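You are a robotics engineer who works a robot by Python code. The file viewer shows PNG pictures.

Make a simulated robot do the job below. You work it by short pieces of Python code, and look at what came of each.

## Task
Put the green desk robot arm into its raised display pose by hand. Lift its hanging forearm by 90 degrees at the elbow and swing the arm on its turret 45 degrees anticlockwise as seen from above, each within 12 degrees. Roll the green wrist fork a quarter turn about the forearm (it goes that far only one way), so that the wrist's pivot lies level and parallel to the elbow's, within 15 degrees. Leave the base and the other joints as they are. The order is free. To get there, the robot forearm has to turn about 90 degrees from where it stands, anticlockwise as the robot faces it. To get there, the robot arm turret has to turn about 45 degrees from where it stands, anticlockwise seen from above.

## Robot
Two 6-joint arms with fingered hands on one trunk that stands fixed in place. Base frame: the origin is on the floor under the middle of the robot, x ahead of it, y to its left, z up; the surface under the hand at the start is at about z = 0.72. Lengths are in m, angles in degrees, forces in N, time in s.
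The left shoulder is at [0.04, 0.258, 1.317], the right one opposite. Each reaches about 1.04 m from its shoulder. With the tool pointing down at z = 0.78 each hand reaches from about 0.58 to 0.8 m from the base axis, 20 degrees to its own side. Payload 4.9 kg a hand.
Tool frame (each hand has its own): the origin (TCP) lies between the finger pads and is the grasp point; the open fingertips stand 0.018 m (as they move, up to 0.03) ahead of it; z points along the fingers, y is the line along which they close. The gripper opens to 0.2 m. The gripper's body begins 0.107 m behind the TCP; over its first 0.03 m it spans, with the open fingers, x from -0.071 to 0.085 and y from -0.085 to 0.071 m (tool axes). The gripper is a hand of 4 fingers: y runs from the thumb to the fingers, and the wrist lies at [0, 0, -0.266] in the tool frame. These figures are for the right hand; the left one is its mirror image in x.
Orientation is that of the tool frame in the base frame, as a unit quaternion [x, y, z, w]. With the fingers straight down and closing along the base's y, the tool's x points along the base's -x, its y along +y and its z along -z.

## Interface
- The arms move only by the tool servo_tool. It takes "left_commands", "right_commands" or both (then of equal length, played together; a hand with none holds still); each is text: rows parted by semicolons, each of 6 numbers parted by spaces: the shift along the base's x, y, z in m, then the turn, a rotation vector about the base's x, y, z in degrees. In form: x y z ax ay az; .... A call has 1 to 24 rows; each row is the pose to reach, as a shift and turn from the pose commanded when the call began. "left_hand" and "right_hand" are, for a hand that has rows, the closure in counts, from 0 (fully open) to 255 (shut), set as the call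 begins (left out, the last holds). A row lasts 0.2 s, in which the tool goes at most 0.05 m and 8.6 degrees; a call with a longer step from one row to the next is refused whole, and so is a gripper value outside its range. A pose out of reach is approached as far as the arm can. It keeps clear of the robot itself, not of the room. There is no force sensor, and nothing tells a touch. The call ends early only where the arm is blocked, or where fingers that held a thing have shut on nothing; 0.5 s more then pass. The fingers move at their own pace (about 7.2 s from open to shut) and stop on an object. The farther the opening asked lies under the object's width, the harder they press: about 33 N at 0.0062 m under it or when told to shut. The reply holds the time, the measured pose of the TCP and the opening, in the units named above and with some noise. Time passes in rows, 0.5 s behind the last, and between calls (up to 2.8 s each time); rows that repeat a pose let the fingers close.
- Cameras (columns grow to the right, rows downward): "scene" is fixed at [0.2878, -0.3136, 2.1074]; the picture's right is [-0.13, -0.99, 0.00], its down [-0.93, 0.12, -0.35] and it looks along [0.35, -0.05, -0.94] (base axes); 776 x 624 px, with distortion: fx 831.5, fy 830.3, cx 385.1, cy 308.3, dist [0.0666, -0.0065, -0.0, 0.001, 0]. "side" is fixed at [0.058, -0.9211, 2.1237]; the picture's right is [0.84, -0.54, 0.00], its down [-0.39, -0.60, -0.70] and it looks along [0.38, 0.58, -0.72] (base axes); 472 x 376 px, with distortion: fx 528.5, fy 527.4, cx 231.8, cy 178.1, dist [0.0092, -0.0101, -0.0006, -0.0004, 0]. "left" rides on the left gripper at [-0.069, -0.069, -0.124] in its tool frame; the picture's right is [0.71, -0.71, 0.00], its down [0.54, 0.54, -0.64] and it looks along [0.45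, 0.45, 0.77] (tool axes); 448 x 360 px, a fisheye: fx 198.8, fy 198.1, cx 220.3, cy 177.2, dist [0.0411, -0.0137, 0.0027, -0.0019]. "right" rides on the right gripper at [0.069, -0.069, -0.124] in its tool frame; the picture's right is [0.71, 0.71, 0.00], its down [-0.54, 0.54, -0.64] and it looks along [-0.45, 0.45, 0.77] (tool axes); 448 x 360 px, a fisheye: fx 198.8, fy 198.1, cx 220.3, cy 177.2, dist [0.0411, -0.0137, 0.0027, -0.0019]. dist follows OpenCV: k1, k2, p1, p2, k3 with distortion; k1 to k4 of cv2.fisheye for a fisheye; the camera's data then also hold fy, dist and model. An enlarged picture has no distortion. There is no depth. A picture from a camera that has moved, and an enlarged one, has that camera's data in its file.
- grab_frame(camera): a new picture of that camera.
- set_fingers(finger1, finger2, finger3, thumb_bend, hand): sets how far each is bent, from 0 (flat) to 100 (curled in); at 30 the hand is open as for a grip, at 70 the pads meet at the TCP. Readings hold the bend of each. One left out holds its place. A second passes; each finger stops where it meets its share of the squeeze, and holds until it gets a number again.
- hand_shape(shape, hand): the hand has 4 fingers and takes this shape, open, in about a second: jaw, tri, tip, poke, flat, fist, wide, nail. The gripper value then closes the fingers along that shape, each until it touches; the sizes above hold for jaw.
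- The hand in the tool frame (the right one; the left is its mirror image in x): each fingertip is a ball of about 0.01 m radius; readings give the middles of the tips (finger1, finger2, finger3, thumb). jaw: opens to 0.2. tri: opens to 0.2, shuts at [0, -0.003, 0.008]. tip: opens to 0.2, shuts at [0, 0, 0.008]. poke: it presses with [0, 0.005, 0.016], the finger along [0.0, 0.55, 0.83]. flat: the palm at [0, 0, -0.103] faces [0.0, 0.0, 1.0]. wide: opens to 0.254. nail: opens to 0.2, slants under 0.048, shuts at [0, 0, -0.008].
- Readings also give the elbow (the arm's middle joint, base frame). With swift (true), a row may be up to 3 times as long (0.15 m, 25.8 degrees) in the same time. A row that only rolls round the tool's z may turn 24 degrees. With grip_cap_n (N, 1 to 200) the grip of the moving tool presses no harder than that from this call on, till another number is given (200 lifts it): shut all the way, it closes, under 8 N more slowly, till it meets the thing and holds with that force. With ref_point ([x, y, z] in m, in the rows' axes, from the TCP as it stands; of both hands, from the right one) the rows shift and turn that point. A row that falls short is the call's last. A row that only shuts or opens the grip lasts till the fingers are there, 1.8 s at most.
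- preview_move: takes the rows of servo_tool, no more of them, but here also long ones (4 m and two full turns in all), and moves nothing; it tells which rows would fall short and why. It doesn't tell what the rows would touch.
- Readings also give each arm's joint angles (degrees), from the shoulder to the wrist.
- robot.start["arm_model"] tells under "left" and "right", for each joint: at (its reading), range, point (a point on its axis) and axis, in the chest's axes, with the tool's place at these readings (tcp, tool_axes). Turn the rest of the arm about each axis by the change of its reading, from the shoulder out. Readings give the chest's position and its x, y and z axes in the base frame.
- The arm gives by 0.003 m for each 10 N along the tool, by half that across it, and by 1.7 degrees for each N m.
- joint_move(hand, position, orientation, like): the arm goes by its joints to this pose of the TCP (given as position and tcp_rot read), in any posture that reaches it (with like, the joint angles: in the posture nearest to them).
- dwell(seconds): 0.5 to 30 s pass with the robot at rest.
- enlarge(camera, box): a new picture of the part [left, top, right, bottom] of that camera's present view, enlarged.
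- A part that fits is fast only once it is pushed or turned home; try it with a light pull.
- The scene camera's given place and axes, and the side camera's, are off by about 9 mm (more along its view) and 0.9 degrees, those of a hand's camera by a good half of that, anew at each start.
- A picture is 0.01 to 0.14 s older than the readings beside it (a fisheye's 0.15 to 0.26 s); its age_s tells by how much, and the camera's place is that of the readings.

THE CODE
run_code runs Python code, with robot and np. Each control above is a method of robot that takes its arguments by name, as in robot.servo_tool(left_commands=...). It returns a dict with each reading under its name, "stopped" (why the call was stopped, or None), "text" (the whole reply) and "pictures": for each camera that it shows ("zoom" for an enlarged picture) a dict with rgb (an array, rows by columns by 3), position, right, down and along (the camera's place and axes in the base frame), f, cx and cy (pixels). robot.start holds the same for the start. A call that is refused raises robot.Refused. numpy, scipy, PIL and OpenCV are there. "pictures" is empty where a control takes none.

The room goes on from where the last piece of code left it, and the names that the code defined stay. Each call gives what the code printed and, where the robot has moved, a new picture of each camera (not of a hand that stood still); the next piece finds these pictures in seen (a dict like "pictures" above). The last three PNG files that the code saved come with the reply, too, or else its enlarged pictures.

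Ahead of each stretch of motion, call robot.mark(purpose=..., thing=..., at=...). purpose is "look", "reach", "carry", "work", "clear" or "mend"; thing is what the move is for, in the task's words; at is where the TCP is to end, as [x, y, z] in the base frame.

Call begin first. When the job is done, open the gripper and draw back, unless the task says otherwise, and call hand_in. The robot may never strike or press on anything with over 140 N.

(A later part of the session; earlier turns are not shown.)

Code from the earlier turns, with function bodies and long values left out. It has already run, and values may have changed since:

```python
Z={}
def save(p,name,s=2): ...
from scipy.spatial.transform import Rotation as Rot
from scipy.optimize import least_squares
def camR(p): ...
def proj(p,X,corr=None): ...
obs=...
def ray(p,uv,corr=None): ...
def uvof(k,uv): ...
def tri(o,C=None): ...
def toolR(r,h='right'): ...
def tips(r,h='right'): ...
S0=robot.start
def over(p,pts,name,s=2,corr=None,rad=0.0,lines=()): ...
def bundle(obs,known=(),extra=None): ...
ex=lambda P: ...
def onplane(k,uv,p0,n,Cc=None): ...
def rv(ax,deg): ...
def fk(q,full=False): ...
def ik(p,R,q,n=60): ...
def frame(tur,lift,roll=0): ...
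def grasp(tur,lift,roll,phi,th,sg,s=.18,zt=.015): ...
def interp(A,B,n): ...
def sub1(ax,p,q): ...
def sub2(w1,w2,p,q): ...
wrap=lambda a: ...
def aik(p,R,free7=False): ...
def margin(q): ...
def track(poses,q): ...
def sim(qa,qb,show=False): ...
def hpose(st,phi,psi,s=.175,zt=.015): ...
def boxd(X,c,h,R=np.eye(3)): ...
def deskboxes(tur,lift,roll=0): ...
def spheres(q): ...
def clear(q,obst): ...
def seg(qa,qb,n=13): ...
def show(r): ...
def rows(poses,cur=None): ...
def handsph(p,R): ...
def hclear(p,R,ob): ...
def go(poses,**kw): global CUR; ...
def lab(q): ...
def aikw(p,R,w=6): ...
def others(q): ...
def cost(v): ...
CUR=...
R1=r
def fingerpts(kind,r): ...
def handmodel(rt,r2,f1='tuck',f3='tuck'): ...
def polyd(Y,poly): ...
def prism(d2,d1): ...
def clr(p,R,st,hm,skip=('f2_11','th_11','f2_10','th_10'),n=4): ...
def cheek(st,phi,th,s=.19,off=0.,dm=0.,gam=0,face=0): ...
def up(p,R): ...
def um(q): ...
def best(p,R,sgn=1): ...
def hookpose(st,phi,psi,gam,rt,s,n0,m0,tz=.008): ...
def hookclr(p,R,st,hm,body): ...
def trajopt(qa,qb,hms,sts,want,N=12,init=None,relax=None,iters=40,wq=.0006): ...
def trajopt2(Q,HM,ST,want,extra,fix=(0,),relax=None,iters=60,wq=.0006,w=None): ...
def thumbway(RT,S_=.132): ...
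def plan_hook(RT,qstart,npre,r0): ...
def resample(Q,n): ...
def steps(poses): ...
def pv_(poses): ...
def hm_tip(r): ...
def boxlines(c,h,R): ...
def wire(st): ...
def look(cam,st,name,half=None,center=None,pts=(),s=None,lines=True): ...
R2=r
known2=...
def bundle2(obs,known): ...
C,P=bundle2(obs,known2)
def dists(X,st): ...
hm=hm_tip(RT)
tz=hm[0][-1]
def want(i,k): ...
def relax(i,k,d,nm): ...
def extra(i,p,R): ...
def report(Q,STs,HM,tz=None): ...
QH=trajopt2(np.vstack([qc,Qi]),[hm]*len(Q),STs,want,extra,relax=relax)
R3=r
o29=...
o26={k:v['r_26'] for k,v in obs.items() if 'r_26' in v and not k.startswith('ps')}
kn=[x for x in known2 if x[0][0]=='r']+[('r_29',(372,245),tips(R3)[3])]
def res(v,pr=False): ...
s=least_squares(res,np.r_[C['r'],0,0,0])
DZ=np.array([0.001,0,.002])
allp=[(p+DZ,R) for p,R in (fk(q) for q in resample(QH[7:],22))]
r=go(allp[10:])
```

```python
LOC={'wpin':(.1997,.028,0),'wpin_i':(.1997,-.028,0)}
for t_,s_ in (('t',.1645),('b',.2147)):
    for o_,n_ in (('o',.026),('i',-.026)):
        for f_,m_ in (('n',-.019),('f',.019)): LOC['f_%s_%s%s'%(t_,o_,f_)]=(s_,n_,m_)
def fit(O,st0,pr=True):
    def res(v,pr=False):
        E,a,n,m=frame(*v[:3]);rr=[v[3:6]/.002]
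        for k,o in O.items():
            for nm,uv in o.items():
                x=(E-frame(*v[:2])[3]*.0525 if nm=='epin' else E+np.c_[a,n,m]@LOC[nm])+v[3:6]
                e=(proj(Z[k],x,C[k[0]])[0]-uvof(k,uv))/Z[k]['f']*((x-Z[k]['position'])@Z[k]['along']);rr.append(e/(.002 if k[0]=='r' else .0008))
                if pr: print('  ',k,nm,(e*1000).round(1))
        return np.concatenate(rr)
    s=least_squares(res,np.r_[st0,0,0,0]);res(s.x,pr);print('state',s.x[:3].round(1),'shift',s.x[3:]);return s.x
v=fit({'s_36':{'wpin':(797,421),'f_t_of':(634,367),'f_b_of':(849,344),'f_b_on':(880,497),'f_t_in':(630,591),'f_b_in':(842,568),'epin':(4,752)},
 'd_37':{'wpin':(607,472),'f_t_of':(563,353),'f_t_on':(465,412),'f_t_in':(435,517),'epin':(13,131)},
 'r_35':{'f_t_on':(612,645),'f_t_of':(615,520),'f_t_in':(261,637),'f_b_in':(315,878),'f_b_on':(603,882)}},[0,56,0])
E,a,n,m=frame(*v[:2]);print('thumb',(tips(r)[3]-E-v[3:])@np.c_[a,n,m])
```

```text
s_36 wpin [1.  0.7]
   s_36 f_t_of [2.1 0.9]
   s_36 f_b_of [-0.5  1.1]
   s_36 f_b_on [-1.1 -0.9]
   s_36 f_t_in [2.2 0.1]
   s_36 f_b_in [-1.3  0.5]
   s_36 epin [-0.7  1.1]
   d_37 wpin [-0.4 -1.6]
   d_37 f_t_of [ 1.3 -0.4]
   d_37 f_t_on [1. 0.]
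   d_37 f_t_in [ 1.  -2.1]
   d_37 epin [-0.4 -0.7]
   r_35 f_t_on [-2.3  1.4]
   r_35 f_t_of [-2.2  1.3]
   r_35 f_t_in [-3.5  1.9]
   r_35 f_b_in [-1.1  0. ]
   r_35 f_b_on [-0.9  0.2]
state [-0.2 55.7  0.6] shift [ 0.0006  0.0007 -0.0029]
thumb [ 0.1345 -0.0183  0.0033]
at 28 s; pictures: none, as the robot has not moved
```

```python
EZ=1.0843;T0=np.array([.697,-.3285,0]);H0=-90.9
for phi in (40,45,50,55):
  for L in (70,75,80,90):
    for s_ in (.195,):
        ms=[best(*cheek((0,L,-ro),phi,-15,s_))[0] for ro in range(0,96,10)]
        print(phi,L,np.round(ms).astype(int))
  print('   ',clr(*cheek((0,75,0),phi,-15,.195),(0,75,0),hm_tip(.037),n=4))
```

```text
40 70 [-99   5  12  17  19  20  17  13  10   2]
40 75 [ 5 13 19 24 24 21 17 13  9  5]
40 80 [12 20 23 23 24 21 16 12  8  4]
40 90 [24 22 22 23 23 18 13  9  4  0]
    [(0.0089, 'fork', 'th_9'), (0.0194, 'grip', 'th_10'), (0.0275, 'grey', 'f2_11'), (0.0962, 'eplate', 'f1_11')]
45 70 [ 1 11 18 21 23 24 20 15 10  6]
45 75 [ 9 18 19 19 22 24 19 14  9  5]
45 80 [17 19 18 18 22 24 18 13  8  3]
45 90 [ 19  16  16  18  23  21  14   9   4 -99]
    [(0.0091, 'fork', 'f2_9'), (0.0195, 'grip', 'f2_11'), (0.0275, 'grey', 'f2_11'), (0.0835, 'eplate', 'f1_11')]
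50 70 [ 5 16 17 16 18 23 22 16 11  6]
50 75 [13 17 14 14 17 23 21 15  9  4]
50 80 [20 14 11 12 17 23 20 13  8  3]
50 90 [ 14   9   8  12  19  23  15   9   3 -99]
    [(0.009, 'fork', 'f2_9'), (0.0195, 'grip', 'f2_11'), (0.0275, 'grey', 'f2_11'), (0.0708, 'eplate', 'f1_11')]
55 70 [ 8 16 11 10 13 19 24 17 11  5]
55 75 [16 12  7  6 12 19 23 16  9  4]
55 80 [16  8  1  3 11 20 21 14  7  2]
55 90 [  9  -4 -99   3  15  25  16   8   2 -99]
    [(0.0089, 'fork', 'f2_9'), (0.0195, 'grip', 'f2_11'), (0.0275, 'grey', 'f2_11'), (0.0579, 'eplate', 'f1_11')]
at 28 s; pictures: none, as the robot has not moved
```

```python
qc=best(*CUR)[1];L1=74;PH=45;TH=-15;SP=.193
PPp,PPR=cheek((0,L1,0),PH,TH,SP);qp=best(PPp,PPR)[1];print(qp)
Ls=[60.5,65,69.5,74];T=[];Qi=[]
for l in Ls:
    E,a,n,m=frame(0,l);T.append(E+a*.133+n*-.017+m*.003)
    R=cheek((0,l,0),np.interp(l,[56,74],[90,80]),np.interp(l,[56,74],[1,-15]),gam=np.interp(l,[56,74],[22,12]))[1];Qi.append(ik(T[-1]-R@tz,R,qc)[0])
nf=9
for t in np.linspace(0,1,nf+1)[1:]:
    E,a,n,m=frame(0,L1);R=cheek((0,L1,0),80+(PH-80)*t,-15-8*np.sin(np.pi*t),gam=12*(1-t))[1]
    tg=E+a*np.interp(t,[0,.2,.7],[.133,.137,SP])+n*np.interp(t,[0,.3,1],[-.017,-.06,-.06])+m*np.interp(t,[0,1],[.003,-.016]);Qi.append(ik(tg-R@tz,R,Qi[-1])[0])
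Qi[-1]=qp;Q=np.vstack([qc,Qi]);STs=[(0,55.7,0)]+[(0,l,0) for l in Ls]+[(0,L1,0)]*nf
HM=[hm]*5+[hm_tip(x) for x in np.linspace(.062,.056,nf)]
def want(i,k): return .03 if k=='rover' else .015
def relax(i,k,d,nm):
    if k=='grey' and i<=5:
        for s_,add in (('th_11',1),('th_10',.03),('th_9',.02),('th_8',.014),('th_7',.005)): d[nm.index(s_)]+=add
    return d
def extra(i,p,R): return (p+R@tz-T[i-1])*25 if 1<=i<=4 else np.zeros(3)
QT=trajopt2(Q,HM,STs,want,extra,fix=(0,len(Q)-1),relax=relax);report(QT,STs,HM)
```

```text
[-58.3895 122.9621   0.      64.7908  36.2591  90.693   -1.3178]
cost 0.0024463443384127076
0 [ 0. 56.  0.] [-40. 109. 107. 111.  56.   9.] [ 0.134 -0.016  0.003] phi 90 psi 1 [(-0.0075, 'grey', 'th_11'), (0.0199, 'fork', 'th_11'), (0.0302, 'black', 'th_7')]
1 [ 0. 60.  0.] [-39. 108. 108. 111.  58.  -1.] [ 0.133 -0.017  0.003] phi 91 psi -1 [(-0.0062, 'grey', 'th_11'), (0.021, 'fork', 'th_11'), (0.0293, 'black', 'th_7')]
2 [ 0 65  0] [-38. 107. 109. 109.  60.  -9.] [ 0.133 -0.017  0.003] phi 91 psi -4 [(-0.0062, 'grey', 'th_11'), (0.021, 'fork', 'th_11'), (0.0297, 'black', 'th_7')]
3 [ 0. 70.  0.] [-39. 107. 109. 104.  63. -13.] [ 0.133 -0.017  0.003] phi 90 psi -7 [(-0.0062, 'grey', 'th_11'), (0.021, 'fork', 'th_11'), (0.0305, 'black', 'th_7')]
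4 [ 0 74  0] [-40. 107. 107.  96.  66. -13.] [ 0.133 -0.017  0.003] phi 89 psi -12 [(-0.0061, 'grey', 'th_11'), (0.021, 'fork', 'th_11'), (0.0318, 'black', 'th_7')]
5 [ 0 74  0] [-42. 108. 104.  89.  68. -13.] [ 0.137 -0.025  0.003] phi 85 psi -14 [(0.0021, 'grey', 'th_11'), (0.0166, 'fork', 'th_10'), (0.0244, 'grip', 'f3_10')]
6 [ 0 74  0] [-45. 110. 100.  81.  69. -12.] [ 0.142 -0.038  0.004] phi 81 psi -16 [(0.0147, 'fork', 'th_11'), (0.0149, 'grey', 'th_11'), (0.0213, 'grip', 'f3_9')]
7 [ 0 74  0] [-48. 112.  95.  73.  72. -11.] [ 0.15  -0.048  0.006] phi 76 psi -17 [(0.0149, 'fork', 'th_11'), (0.015, 'eplate', 'f1_11'), (0.0175, 'grip', 'f3_7')]
8 [ 0 74  0] [-50. 114.  89.  66.  75. -11.] [ 0.161 -0.052  0.008] phi 70 psi -19 [(0.0149, 'grip', 'f3_6'), (0.015, 'fork', 'th_11'), (0.0189, 'eplate', 'f1_11')]
9 [ 0 74  0] [-52. 116.  84.  59.  79. -10.] [ 0.169 -0.052  0.011] phi 65 psi -20 [(0.0152, 'fork', 'th_11'), (0.016, 'grip', 'f3_5'), (0.028, 'eplate', 'f1_11')]
10 [ 0 74  0] [-53. 117.  79.  52.  82.  -9.] [ 0.176 -0.052  0.013] phi 60 psi -20 [(0.015, 'fork', 'th_11'), (0.0186, 'grip', 'f3_4'), (0.0304, 'grey', 'th_11')]
11 [ 0 74  0] [-55. 119.  75.  46.  84.  -6.] [ 0.182 -0.052  0.014] phi 55 psi -19 [(0.015, 'fork', 'th_11'), (0.0191, 'grip', 'f3_3'), (0.0324, 'grey', 'th_11')]
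12 [ 0 74  0] [-56. 121.  70.  41.  87.  -4.] [ 0.188 -0.053  0.014] phi 50 psi -17 [(0.0157, 'fork', 'th_11'), (0.0213, 'grip', 'f3_2'), (0.0355, 'grey', 'th_11')]
13 [ 0 74  0] [-58. 123.  65.  36.  91.  -1.] [ 0.193 -0.054  0.015] phi 45 psi -15 [(0.017, 'fork', 'th_11'), (0.0236, 'grip', 'f3_2'), (0.0394, 'grey', 'th_11')]
at 28 s; pictures: none, as the robot has not moved
```

```python
poses=[fk(q) for q in resample(QT[:5],6)]
robot.mark(purpose='work',thing='hanging forearm of the green desk robot arm',at=[float(x) for x in poses[-1][0].round(3)])
p2=[fk(q) for q in resample(QT[4:],12)]
if pv_(poses+p2):
    r=go(poses)
    if r['stopped'] is None and 'out of reach' not in r['text']:
        robot.mark(purpose='reach',thing='green wrist fork',at=[float(x) for x in PPp.round(3)])
        r=go(p2,right_hand=136)
look('right',(0,L1,0),'a.png',pts=tips(r),center=PPp);look('scene',(0,L1,0),'b.png',pts=tips(r),half=125);look('side',(0,L1,0),'c.png',pts=tips(r),half=66)
```

```text
(np.float64(0.010766038343681207), np.float64(6.17669614799282)) every row is in reach
stopped None t 29.9
  right_position [0.682, -0.5149, 1.1622]
  right_tcp_rot [0.508, 0.381, 0.65, 0.417]
  right_finger_gap 0.1037
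  right_shape tip
  right_bend [0.0, 49.0, 0.0, 49.0]
  right_fingertips [[0.1466, 0.0008, -0.0135], [-0.0002, 0.0617, 0.0085], [-0.1462, -0.0001, -0.0127], [0.0001, -0.0615, 0.0078]]
  right_joint angles [-40.3, 108.2, 0.0, 106.8, 96.2, 67.0, -13.4]
  right_elbow [0.1415, -0.6137, 1.3845]
["right joints allow a turn about the tool's z of: [180.0, -160.0]"]
stopped None t 32.7
  right_position [0.6893, -0.5462, 1.1464]
  right_tcp_rot [0.128, 0.714, 0.572, 0.382]
  right_finger_gap 0.0933
  right_shape tip
  right_bend [0.0, 52.0, 0.0, 51.0]
  right_fingertips [[0.144, 0.0003, -0.0112], [-0.0003, 0.0555, 0.008], [-0.1462, -0.0001, -0.0127], [-0.0004, -0.0575, 0.007]]
  right_joint angles [-58.3, 123.2, 0.0, 64.7, 36.1, 90.4, -1.0]
  right_elbow [0.2312, -0.5712, 1.3976]
["right joints allow a turn about the tool's z of: [170.0, -170.0]"]
a.png r_38
b.png s_39
c.png d_40
at 33 s; pictures: scene, right, side, a.png, b.png, c.png
```

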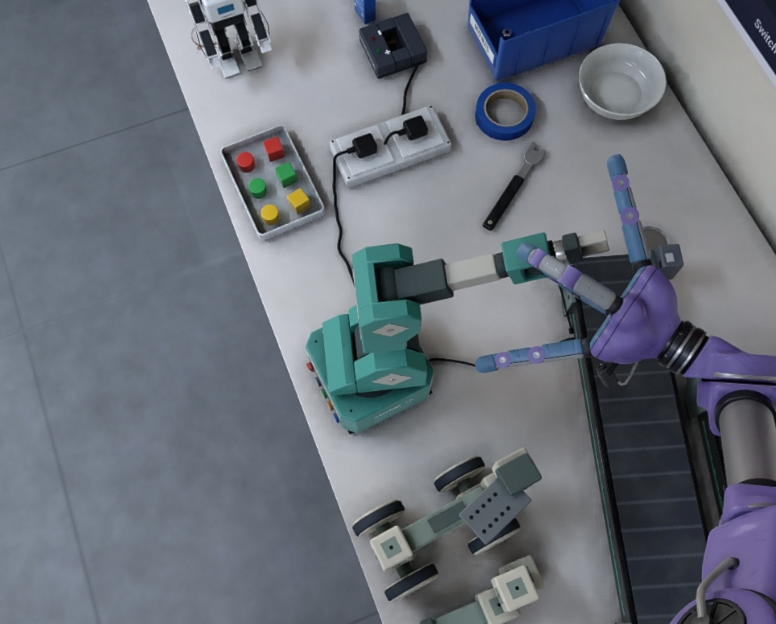

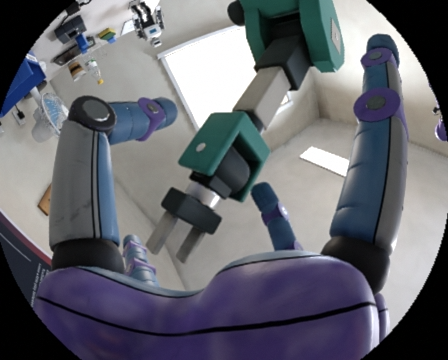

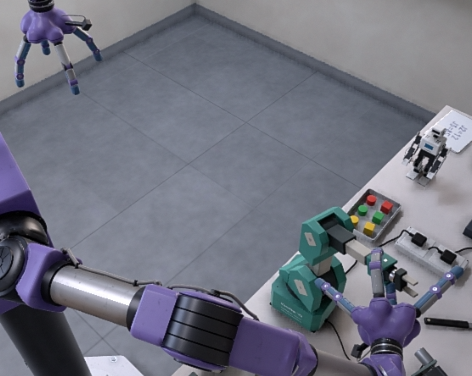

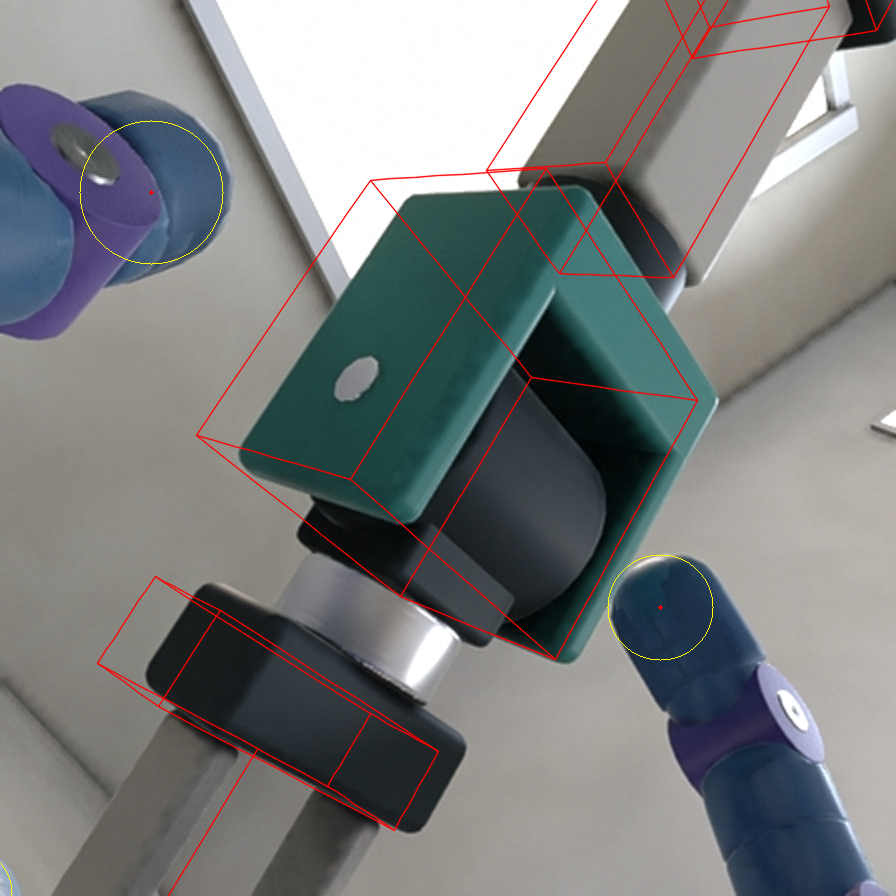

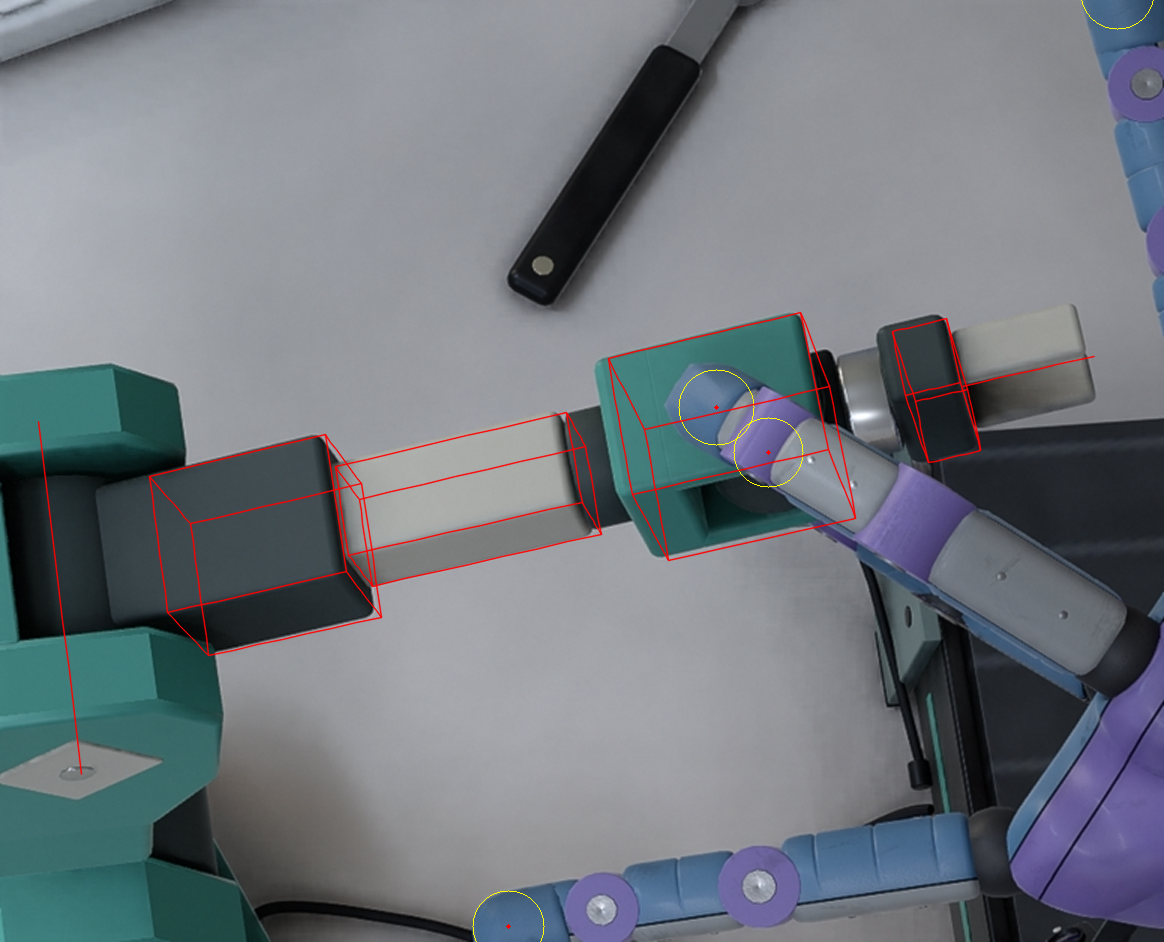

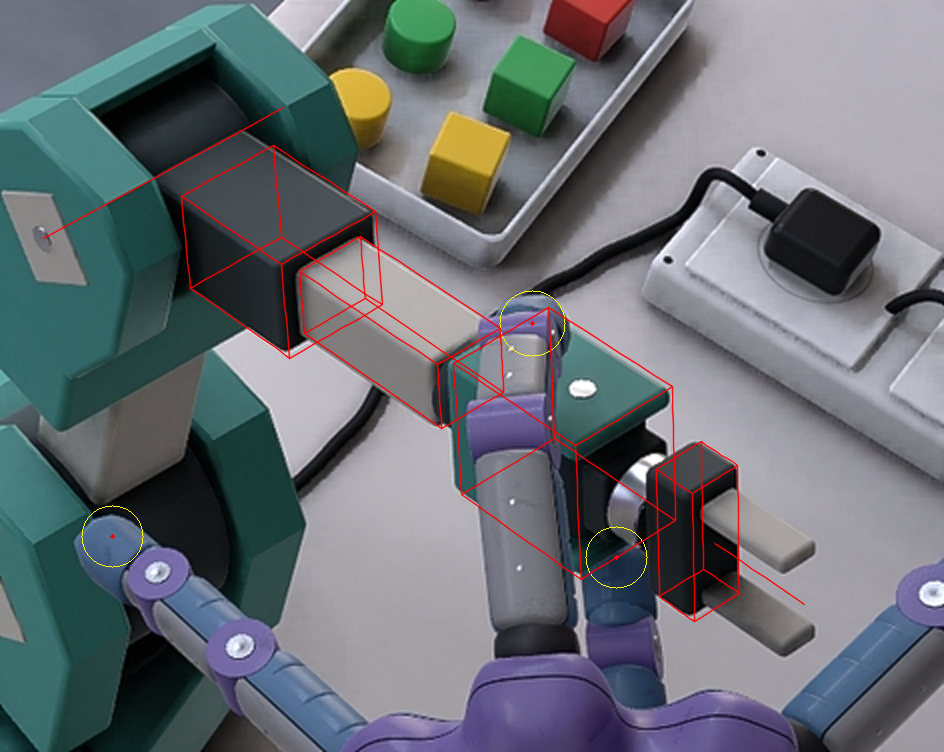

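```python
robot.mark(purpose='reach',thing='green wrist fork',at=[float(x) for x in PPp.round(3)])
r=go([CUR],right_hand=255,grip_cap_n=15)
def dev(r): print('dev mm',((np.array(r['right_position'])-CUR[0])*1000).round(1),'deg',np.degrees(Rot.from_matrix(toolR(r)@CUR[1].T).as_rotvec()).round(2))
dev(r)
look('right',(0,L1,0),'a.png',pts=tips(r),center=PPp);look('scene',(0,L1,0),'b.png',pts=tips(r),half=125);look('side',(0,L1,0),'c.png',pts=tips(r),half=66)
```

```text
stopped None t 35.9
  right_position [0.6904, -0.5477, 1.1457]
  right_tcp_rot [0.13, 0.714, 0.572, 0.382]
  right_finger_gap 0.0496
  right_shape tip
  right_bend [19.0, 59.0, 24.0, 61.0]
  right_fingertips [[0.1238, 0.0001, 0.0038], [0.0001, 0.0377, 0.008], [-0.1197, 0.0004, 0.0057], [-0.0003, -0.0303, 0.0079]]
  right_joint angles [-58.3, 123.2, 0.0, 64.7, 36.2, 90.3, -0.8]
  right_elbow [0.2294, -0.5705, 1.3947]
["right joints allow a turn about the tool's z of: [170.0, -170.0]"]
dev mm [ 2.3 -0.4  0.4] deg [-0.27  0.16 -0.01]
a.png r_41
b.png s_42
c.png d_43
at 36 s; pictures: scene, right, side, a.png, b.png, c.png
```

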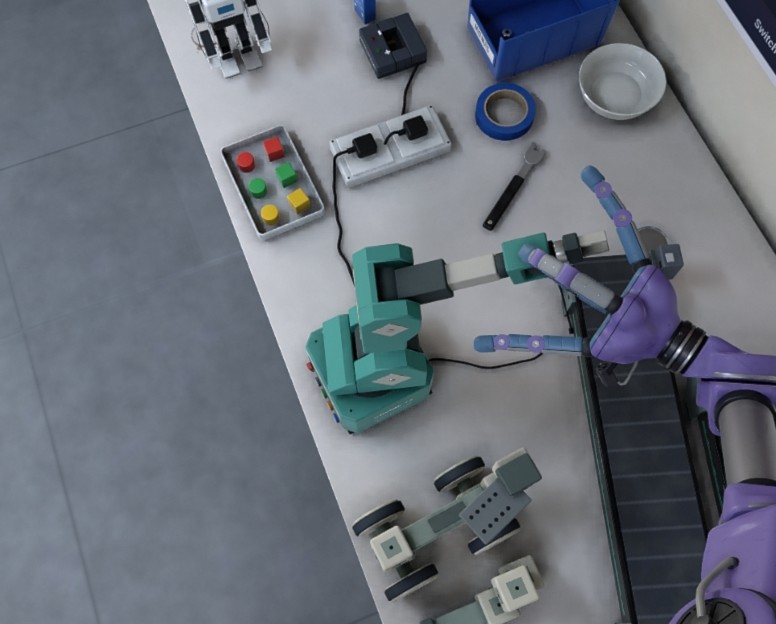

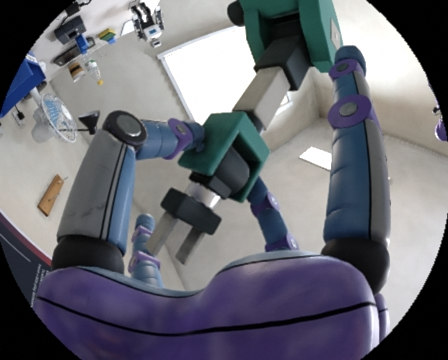

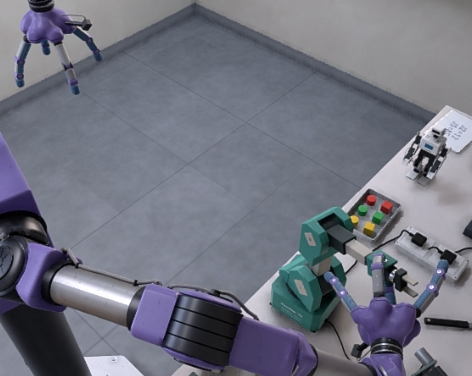

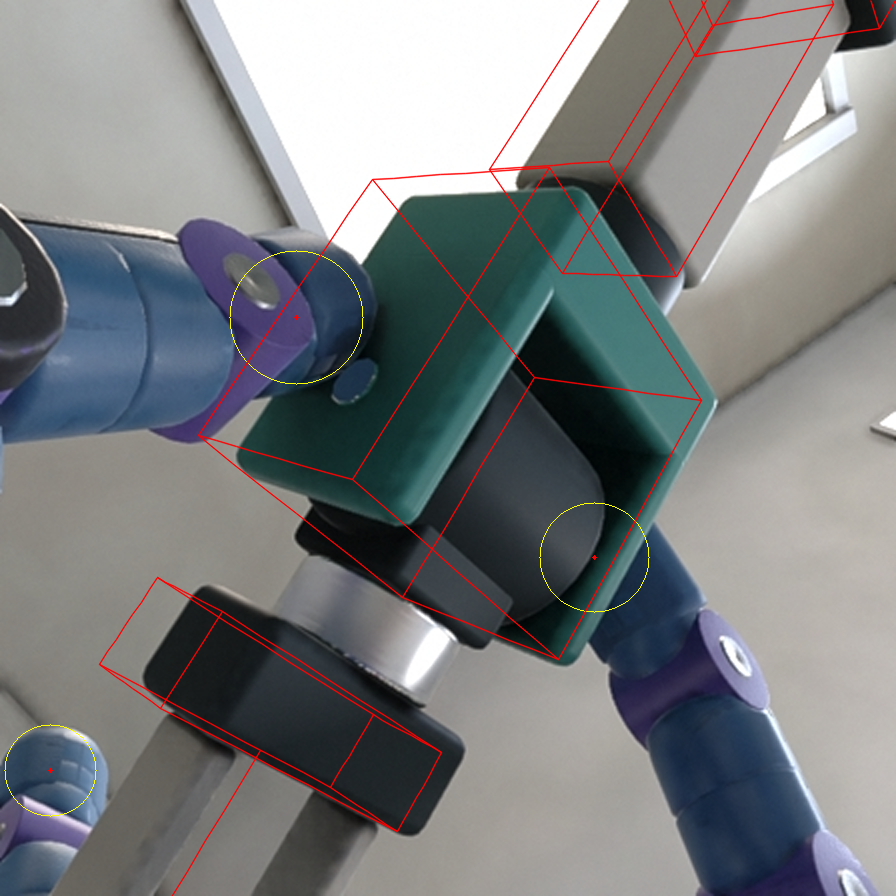

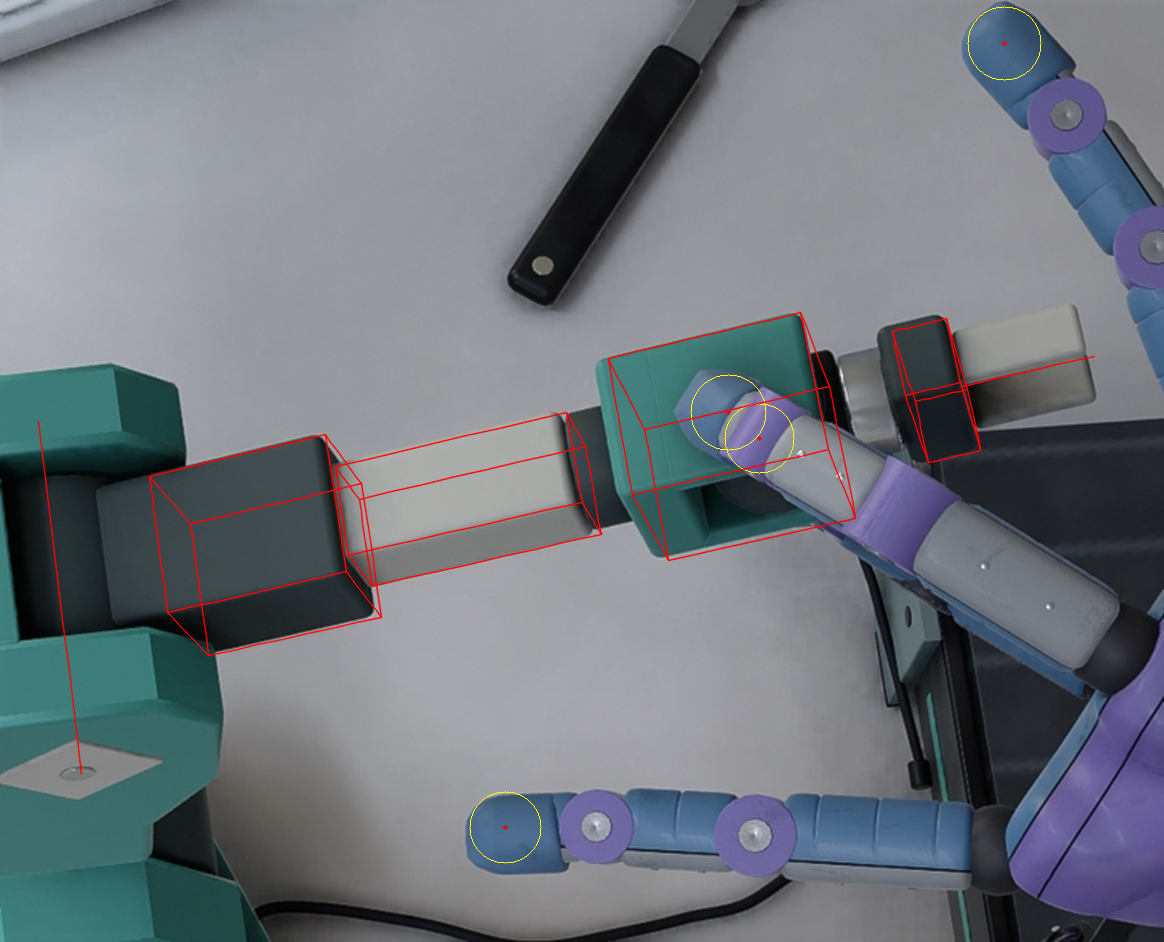

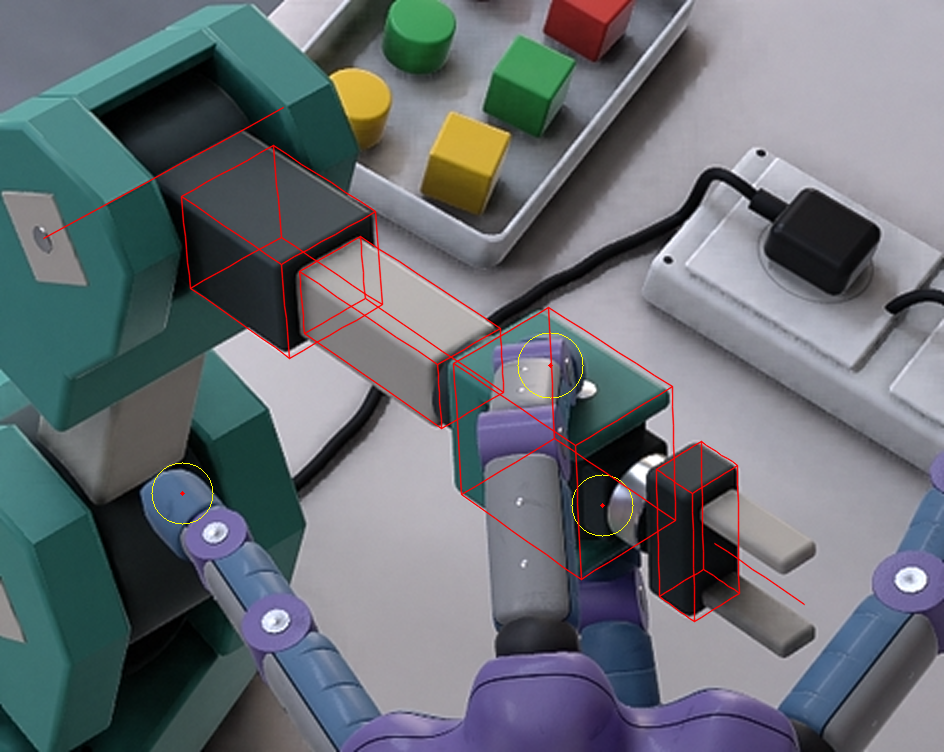

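```python
R5=r
def fitfork(k,o,st,rr):
    "fork pose seen from the hand camera: shift (a,n,m) and roll, against state st"
    def res(v):
        E,a,n,m=frame(st[0],st[1],v[3]);_,_,n0,m0=frame(*st[:2]);out=[]
        for nm,uv in o.items():
            x=E+np.c_[a,n,m]@LOC[nm]+np.c_[a,n0,m0]@v[:3];out.append((proj(Z[k],x,C['r'])[0]-uvof(k,uv))/Z[k]['f']*((x-Z[k]['position'])@Z[k]['along'])/.001)
        return np.concatenate(out+[v[:3]/.01])
    s=least_squares(res,[0,0,0,st[2]]);print('shift mm',(s.x[:3]*1000).round(1),'roll',s.x[3].round(1),'rms mm',np.sqrt((s.fun[:-3]**2).mean()).round(2));return s.x
fitfork('r_41',{'wpin_i':(354,381),'f_t_in':(577,187),'f_t_if':(403,197),'f_b_if':(235,460),'f_b_in':(405,520),'f_t_on':(719,402),'f_b_on':(570,666)},(0,L1,0),r)
E,a,n,m=frame(0,L1);print((tips(r)-E)@np.c_[a,n,m]);print((CUR[0]+np.array(r['right_fingertips'])@CUR[1].T-E)@np.c_[a,n,m])
v=fit({'s_42':{'f_t_of':(597,360),'f_b_of':(798,313),'f_t_in':(657,558),'f_t_on':(620,495),'epin':(77,772)},'d_40':{'wpin':(583,388),'f_b_of':(670,390),'epin':(42,238),'f_t_in':(456,488)}},[0,74,0])
```

```text
shift mm [-0.2  3.8 -3. ] roll -2.3 rms mm 1.19
[[ 0.1089 -0.0232 -0.0853]
 [ 0.1931  0.0367 -0.0074]
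 [ 0.2794  0.0224  0.0825]
 [ 0.1937 -0.029   0.0102]]
[[ 0.1083 -0.0233 -0.0874]
 [ 0.1928  0.0365 -0.0098]
 [ 0.2791  0.0219  0.0801]
 [ 0.1931 -0.0292  0.008 ]]
   s_42 f_t_of [1.2 0.1]
   s_42 f_b_of [-2.   0.6]
   s_42 f_t_in [0.9 0.5]
   s_42 f_t_on [ 1.3 -1. ]
   s_42 epin [-0.9  0.3]
   d_40 wpin [ 0.4 -0.6]
   d_40 f_b_of [-0.7 -0.5]
   d_40 epin [-0.2 -0.7]
   d_40 f_t_in [0.9 1.3]
state [ 0.2 73.7 -1.3] shift [ 0.0006  0.0021 -0.002 ]
at 36 s; pictures: none, as the robot has not moved
```

```python
OFF=n*.0037+m*-.003
def carry(st0,st1,pose):
    E0,*A0=frame(*st0);E1,*A1=frame(*st1);D=np.c_[tuple(A1)]@np.c_[tuple(A0)].T
    return E1+OFF+D@(pose[0]-E0-OFF),D@pose[1]
G0=CUR;ST0=(0,L1,0)
def rollst(ro): return (0,np.interp(ro,[0,25,90],[74,74,86]),-ro)
print([round(best(*carry(ST0,rollst(x),G0))[0],1) for x in range(0,96,5)])
pv_([carry(ST0,rollst(x),G0) for x in range(5,91,5)])
poses=[carry(ST0,rollst(x),G0) for x in (3,7,11.5,16,20.5,25)]
robot.mark(purpose='work',thing='green wrist fork',at=[float(x) for x in carry(ST0,rollst(90),G0)[0].round(3)])
r=go(poses);dev(r)
st=rollst(25)
look('right',st,'a.png',pts=tips(r),center=CUR[0]);look('scene',st,'b.png',pts=tips(r),half=125);look('side',st,'c.png',pts=tips(r),half=66)
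```

```text
[np.float64(7.6), np.float64(12.4), np.float64(16.9), np.float64(20.6), np.float64(19.6), np.float64(19.0), np.float64(18.8), np.float64(19.4), np.float64(20.8), np.float64(22.7), np.float64(24.8), np.float64(22.0), np.float64(19.1), np.float64(16.0), np.float64(13.0), np.float64(10.0), np.float64(7.1), np.float64(4.4), np.float64(1.9), -99]
(np.float64(0.00369079355157721), np.float64(5.084440007901717)) every row is in reach
stopped None t 37.6
  right_position [0.6874, -0.5465, 1.1464]
  right_tcp_rot [0.293, 0.762, 0.512, 0.267]
  right_finger_gap 0.0503
  right_shape tip
  right_bend [19.0, 60.0, 26.0, 61.0]
  right_fingertips [[0.1238, 0.0001, 0.0038], [0.0023, 0.0364, 0.0069], [-0.1155, -0.0002, 0.0058], [-0.0002, -0.0309, 0.0085]]
  right_joint angles [-39.1, 116.5, 0.0, 74.9, 17.6, 61.4, 42.0]
  right_elbow [0.1692, -0.5895, 1.4258]
["right joints allow a turn about the tool's z of: [130.0, -210.0]"]
dev mm [ 1.2  0.3 -0.3] deg [ 0.17 -0.3   0.09]
a.png r_44
b.png s_45
c.png d_46
at 38 s; pictures: scene, right, side, a.png, b.png, c.png
```

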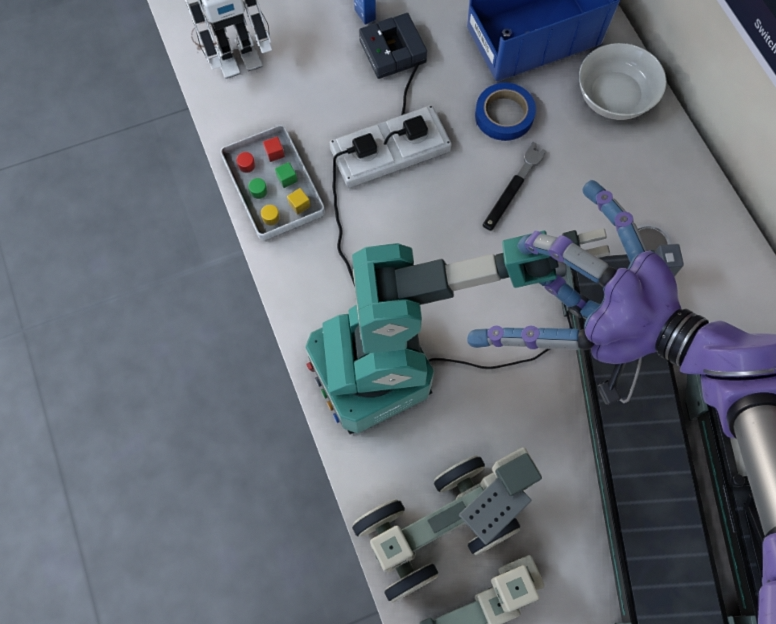

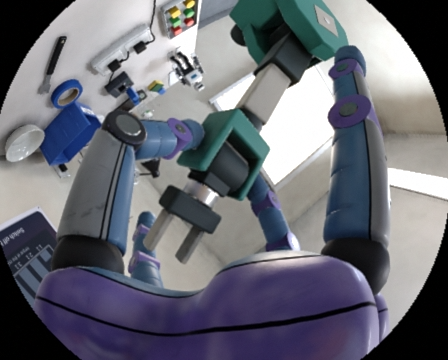

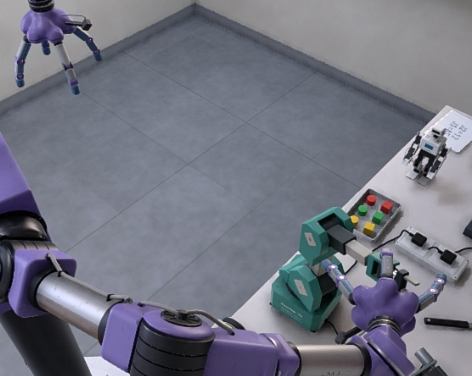

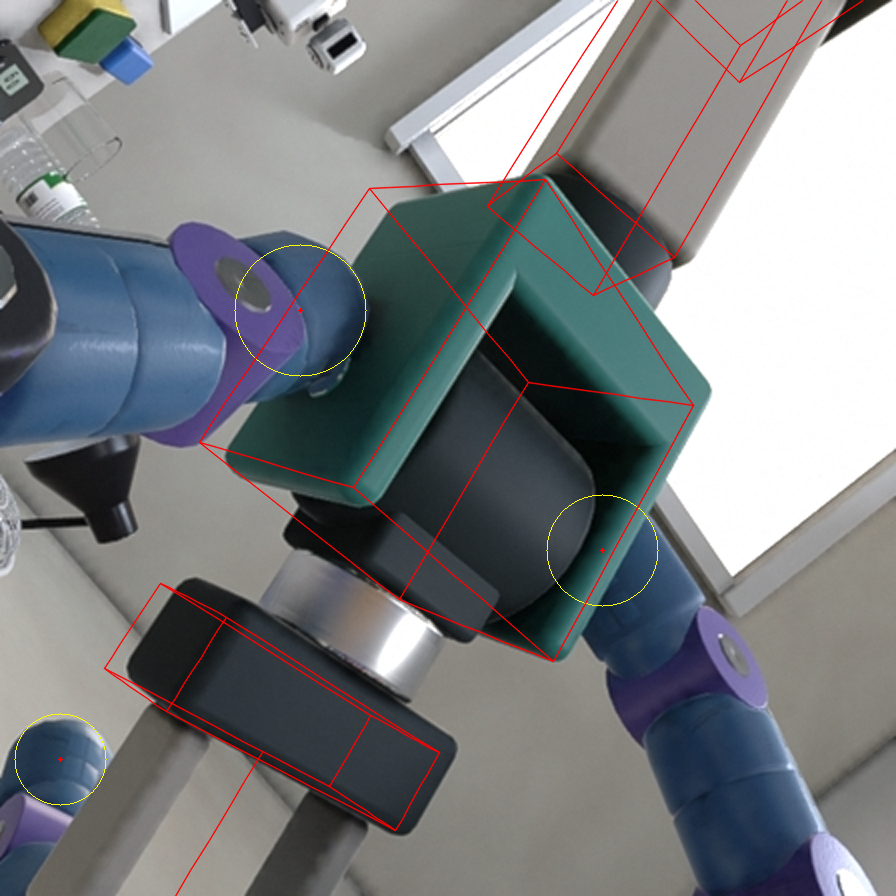

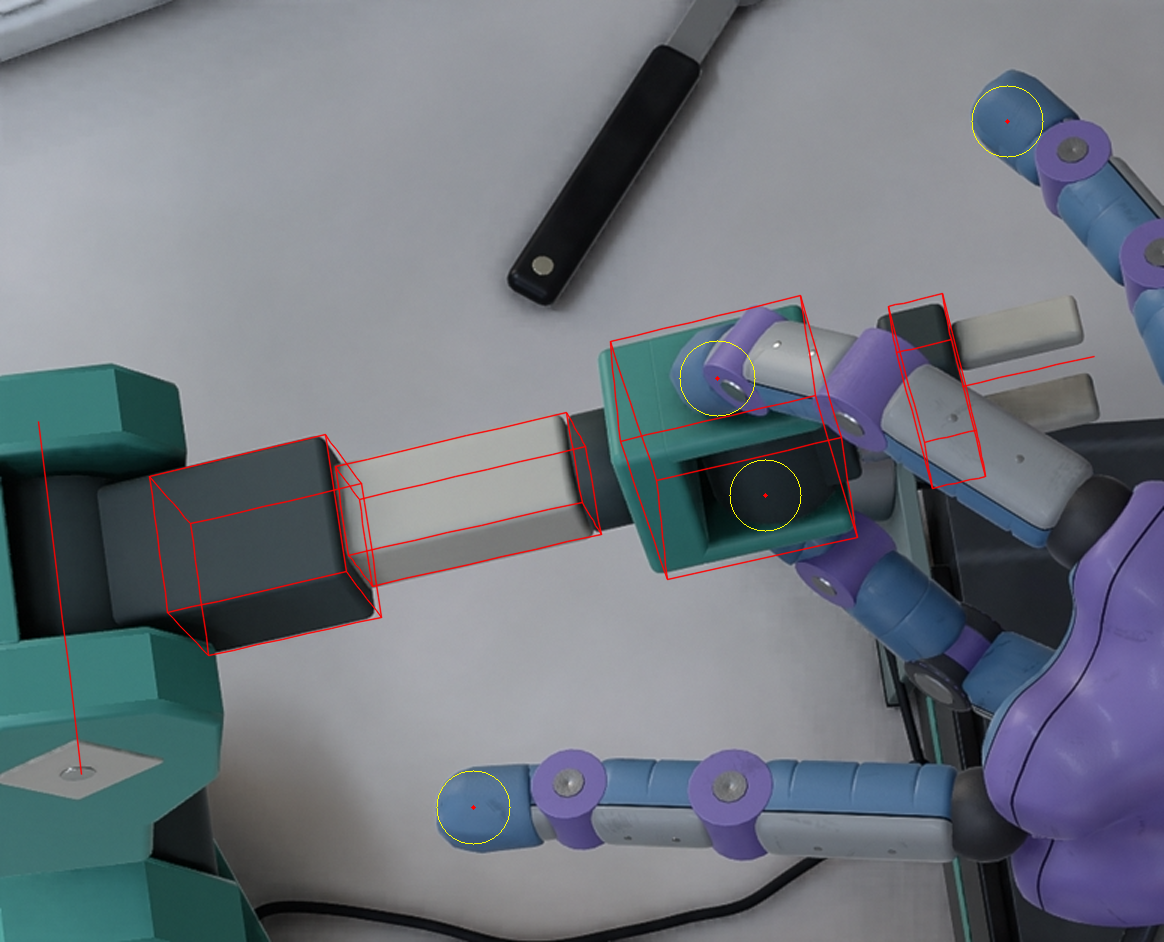

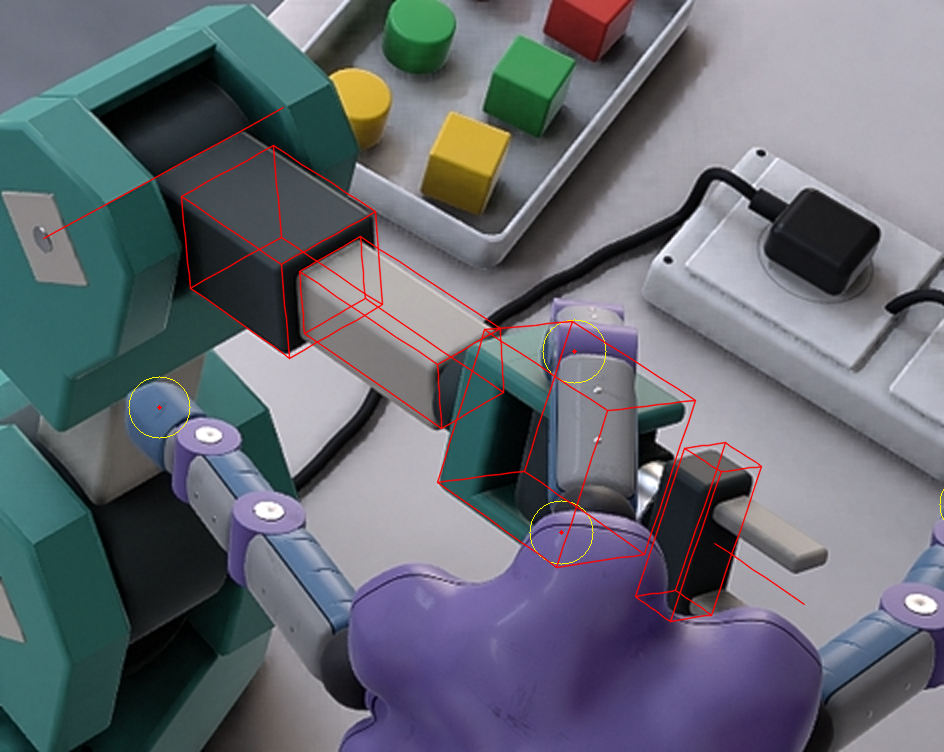

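```python
fitfork('r_44',{'f_t_in':(538,172),'f_t_if':(395,200),'f_b_if':(223,459),'f_b_in':(368,503),'f_t_on':(713,389),'f_b_on':(560,664)},st,r)
v=fit({'s_45':{'f_t_of':(599,352),'f_b_of':(800,305),'f_t_in':(655,574),'f_t_on':(614,462),'f_b_in':(853,530),'epin':(77,772)},'d_46':{'f_b_of':(685,404),'epin':(42,238),'f_t_in':(438,484),'f_t_on':(470,347)}},[0,74,-15])
poses=[carry(ST0,rollst(x),G0) for x in (29,33,37)]
r=go(poses);dev(r);st=rollst(37)
look('right',st,'a.png',pts=tips(r),center=CUR[0]);look('scene',(0,74,-37),'b.png',pts=tips(r),half=125);look('side',(0,74,-37),'c.png',pts=tips(r),half=66)
```

```text
shift mm [-0.3  2.  -2.5] roll -20.7 rms mm 1.49
   s_45 f_t_of [ 1.5 -0.5]
   s_45 f_b_of [-2.1  0.3]
   s_45 f_t_in [1.8 0.6]
   s_45 f_t_on [ 1.4 -0.4]
   s_45 f_b_in [-1.6  1.5]
   s_45 epin [-0.7  0.4]
   d_46 f_b_of [-0.6 -1.4]
   d_46 epin [-0.1 -0.5]
   d_46 f_t_in [1.3 1.5]
   d_46 f_t_on [ 0.9 -0.9]
state [  0.   73.5 -17.1] shift [ 0.0005  0.0018 -0.002 ]
stopped None t 38.6
  right_position [0.6888, -0.5459, 1.1536]
  right_tcp_rot [0.363, 0.786, 0.454, 0.213]
  right_finger_gap 0.0492
  right_shape tip
  right_bend [19.0, 61.0, 26.0, 61.0]
  right_fingertips [[0.1238, 0.0001, 0.0038], [0.0011, 0.034, 0.0064], [-0.1155, -0.0002, 0.0058], [-0.0001, -0.0323, 0.0078]]
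  right_joint angles [-32.5, 117.5, 0.0, 77.5, 2.2, 53.8, 66.7]
  right_elbow [0.1601, -0.591, 1.4421]
["right joints allow a turn about the tool's z of: [100.0, -240.0]"]
dev mm [ 3.2 -1.9 -1.3] deg [-0.31 -0.12  0.18]
a.png r_47
b.png s_48
c.png d_49
at 39 s; pictures: scene, right, side, a.png, b.png, c.png
```

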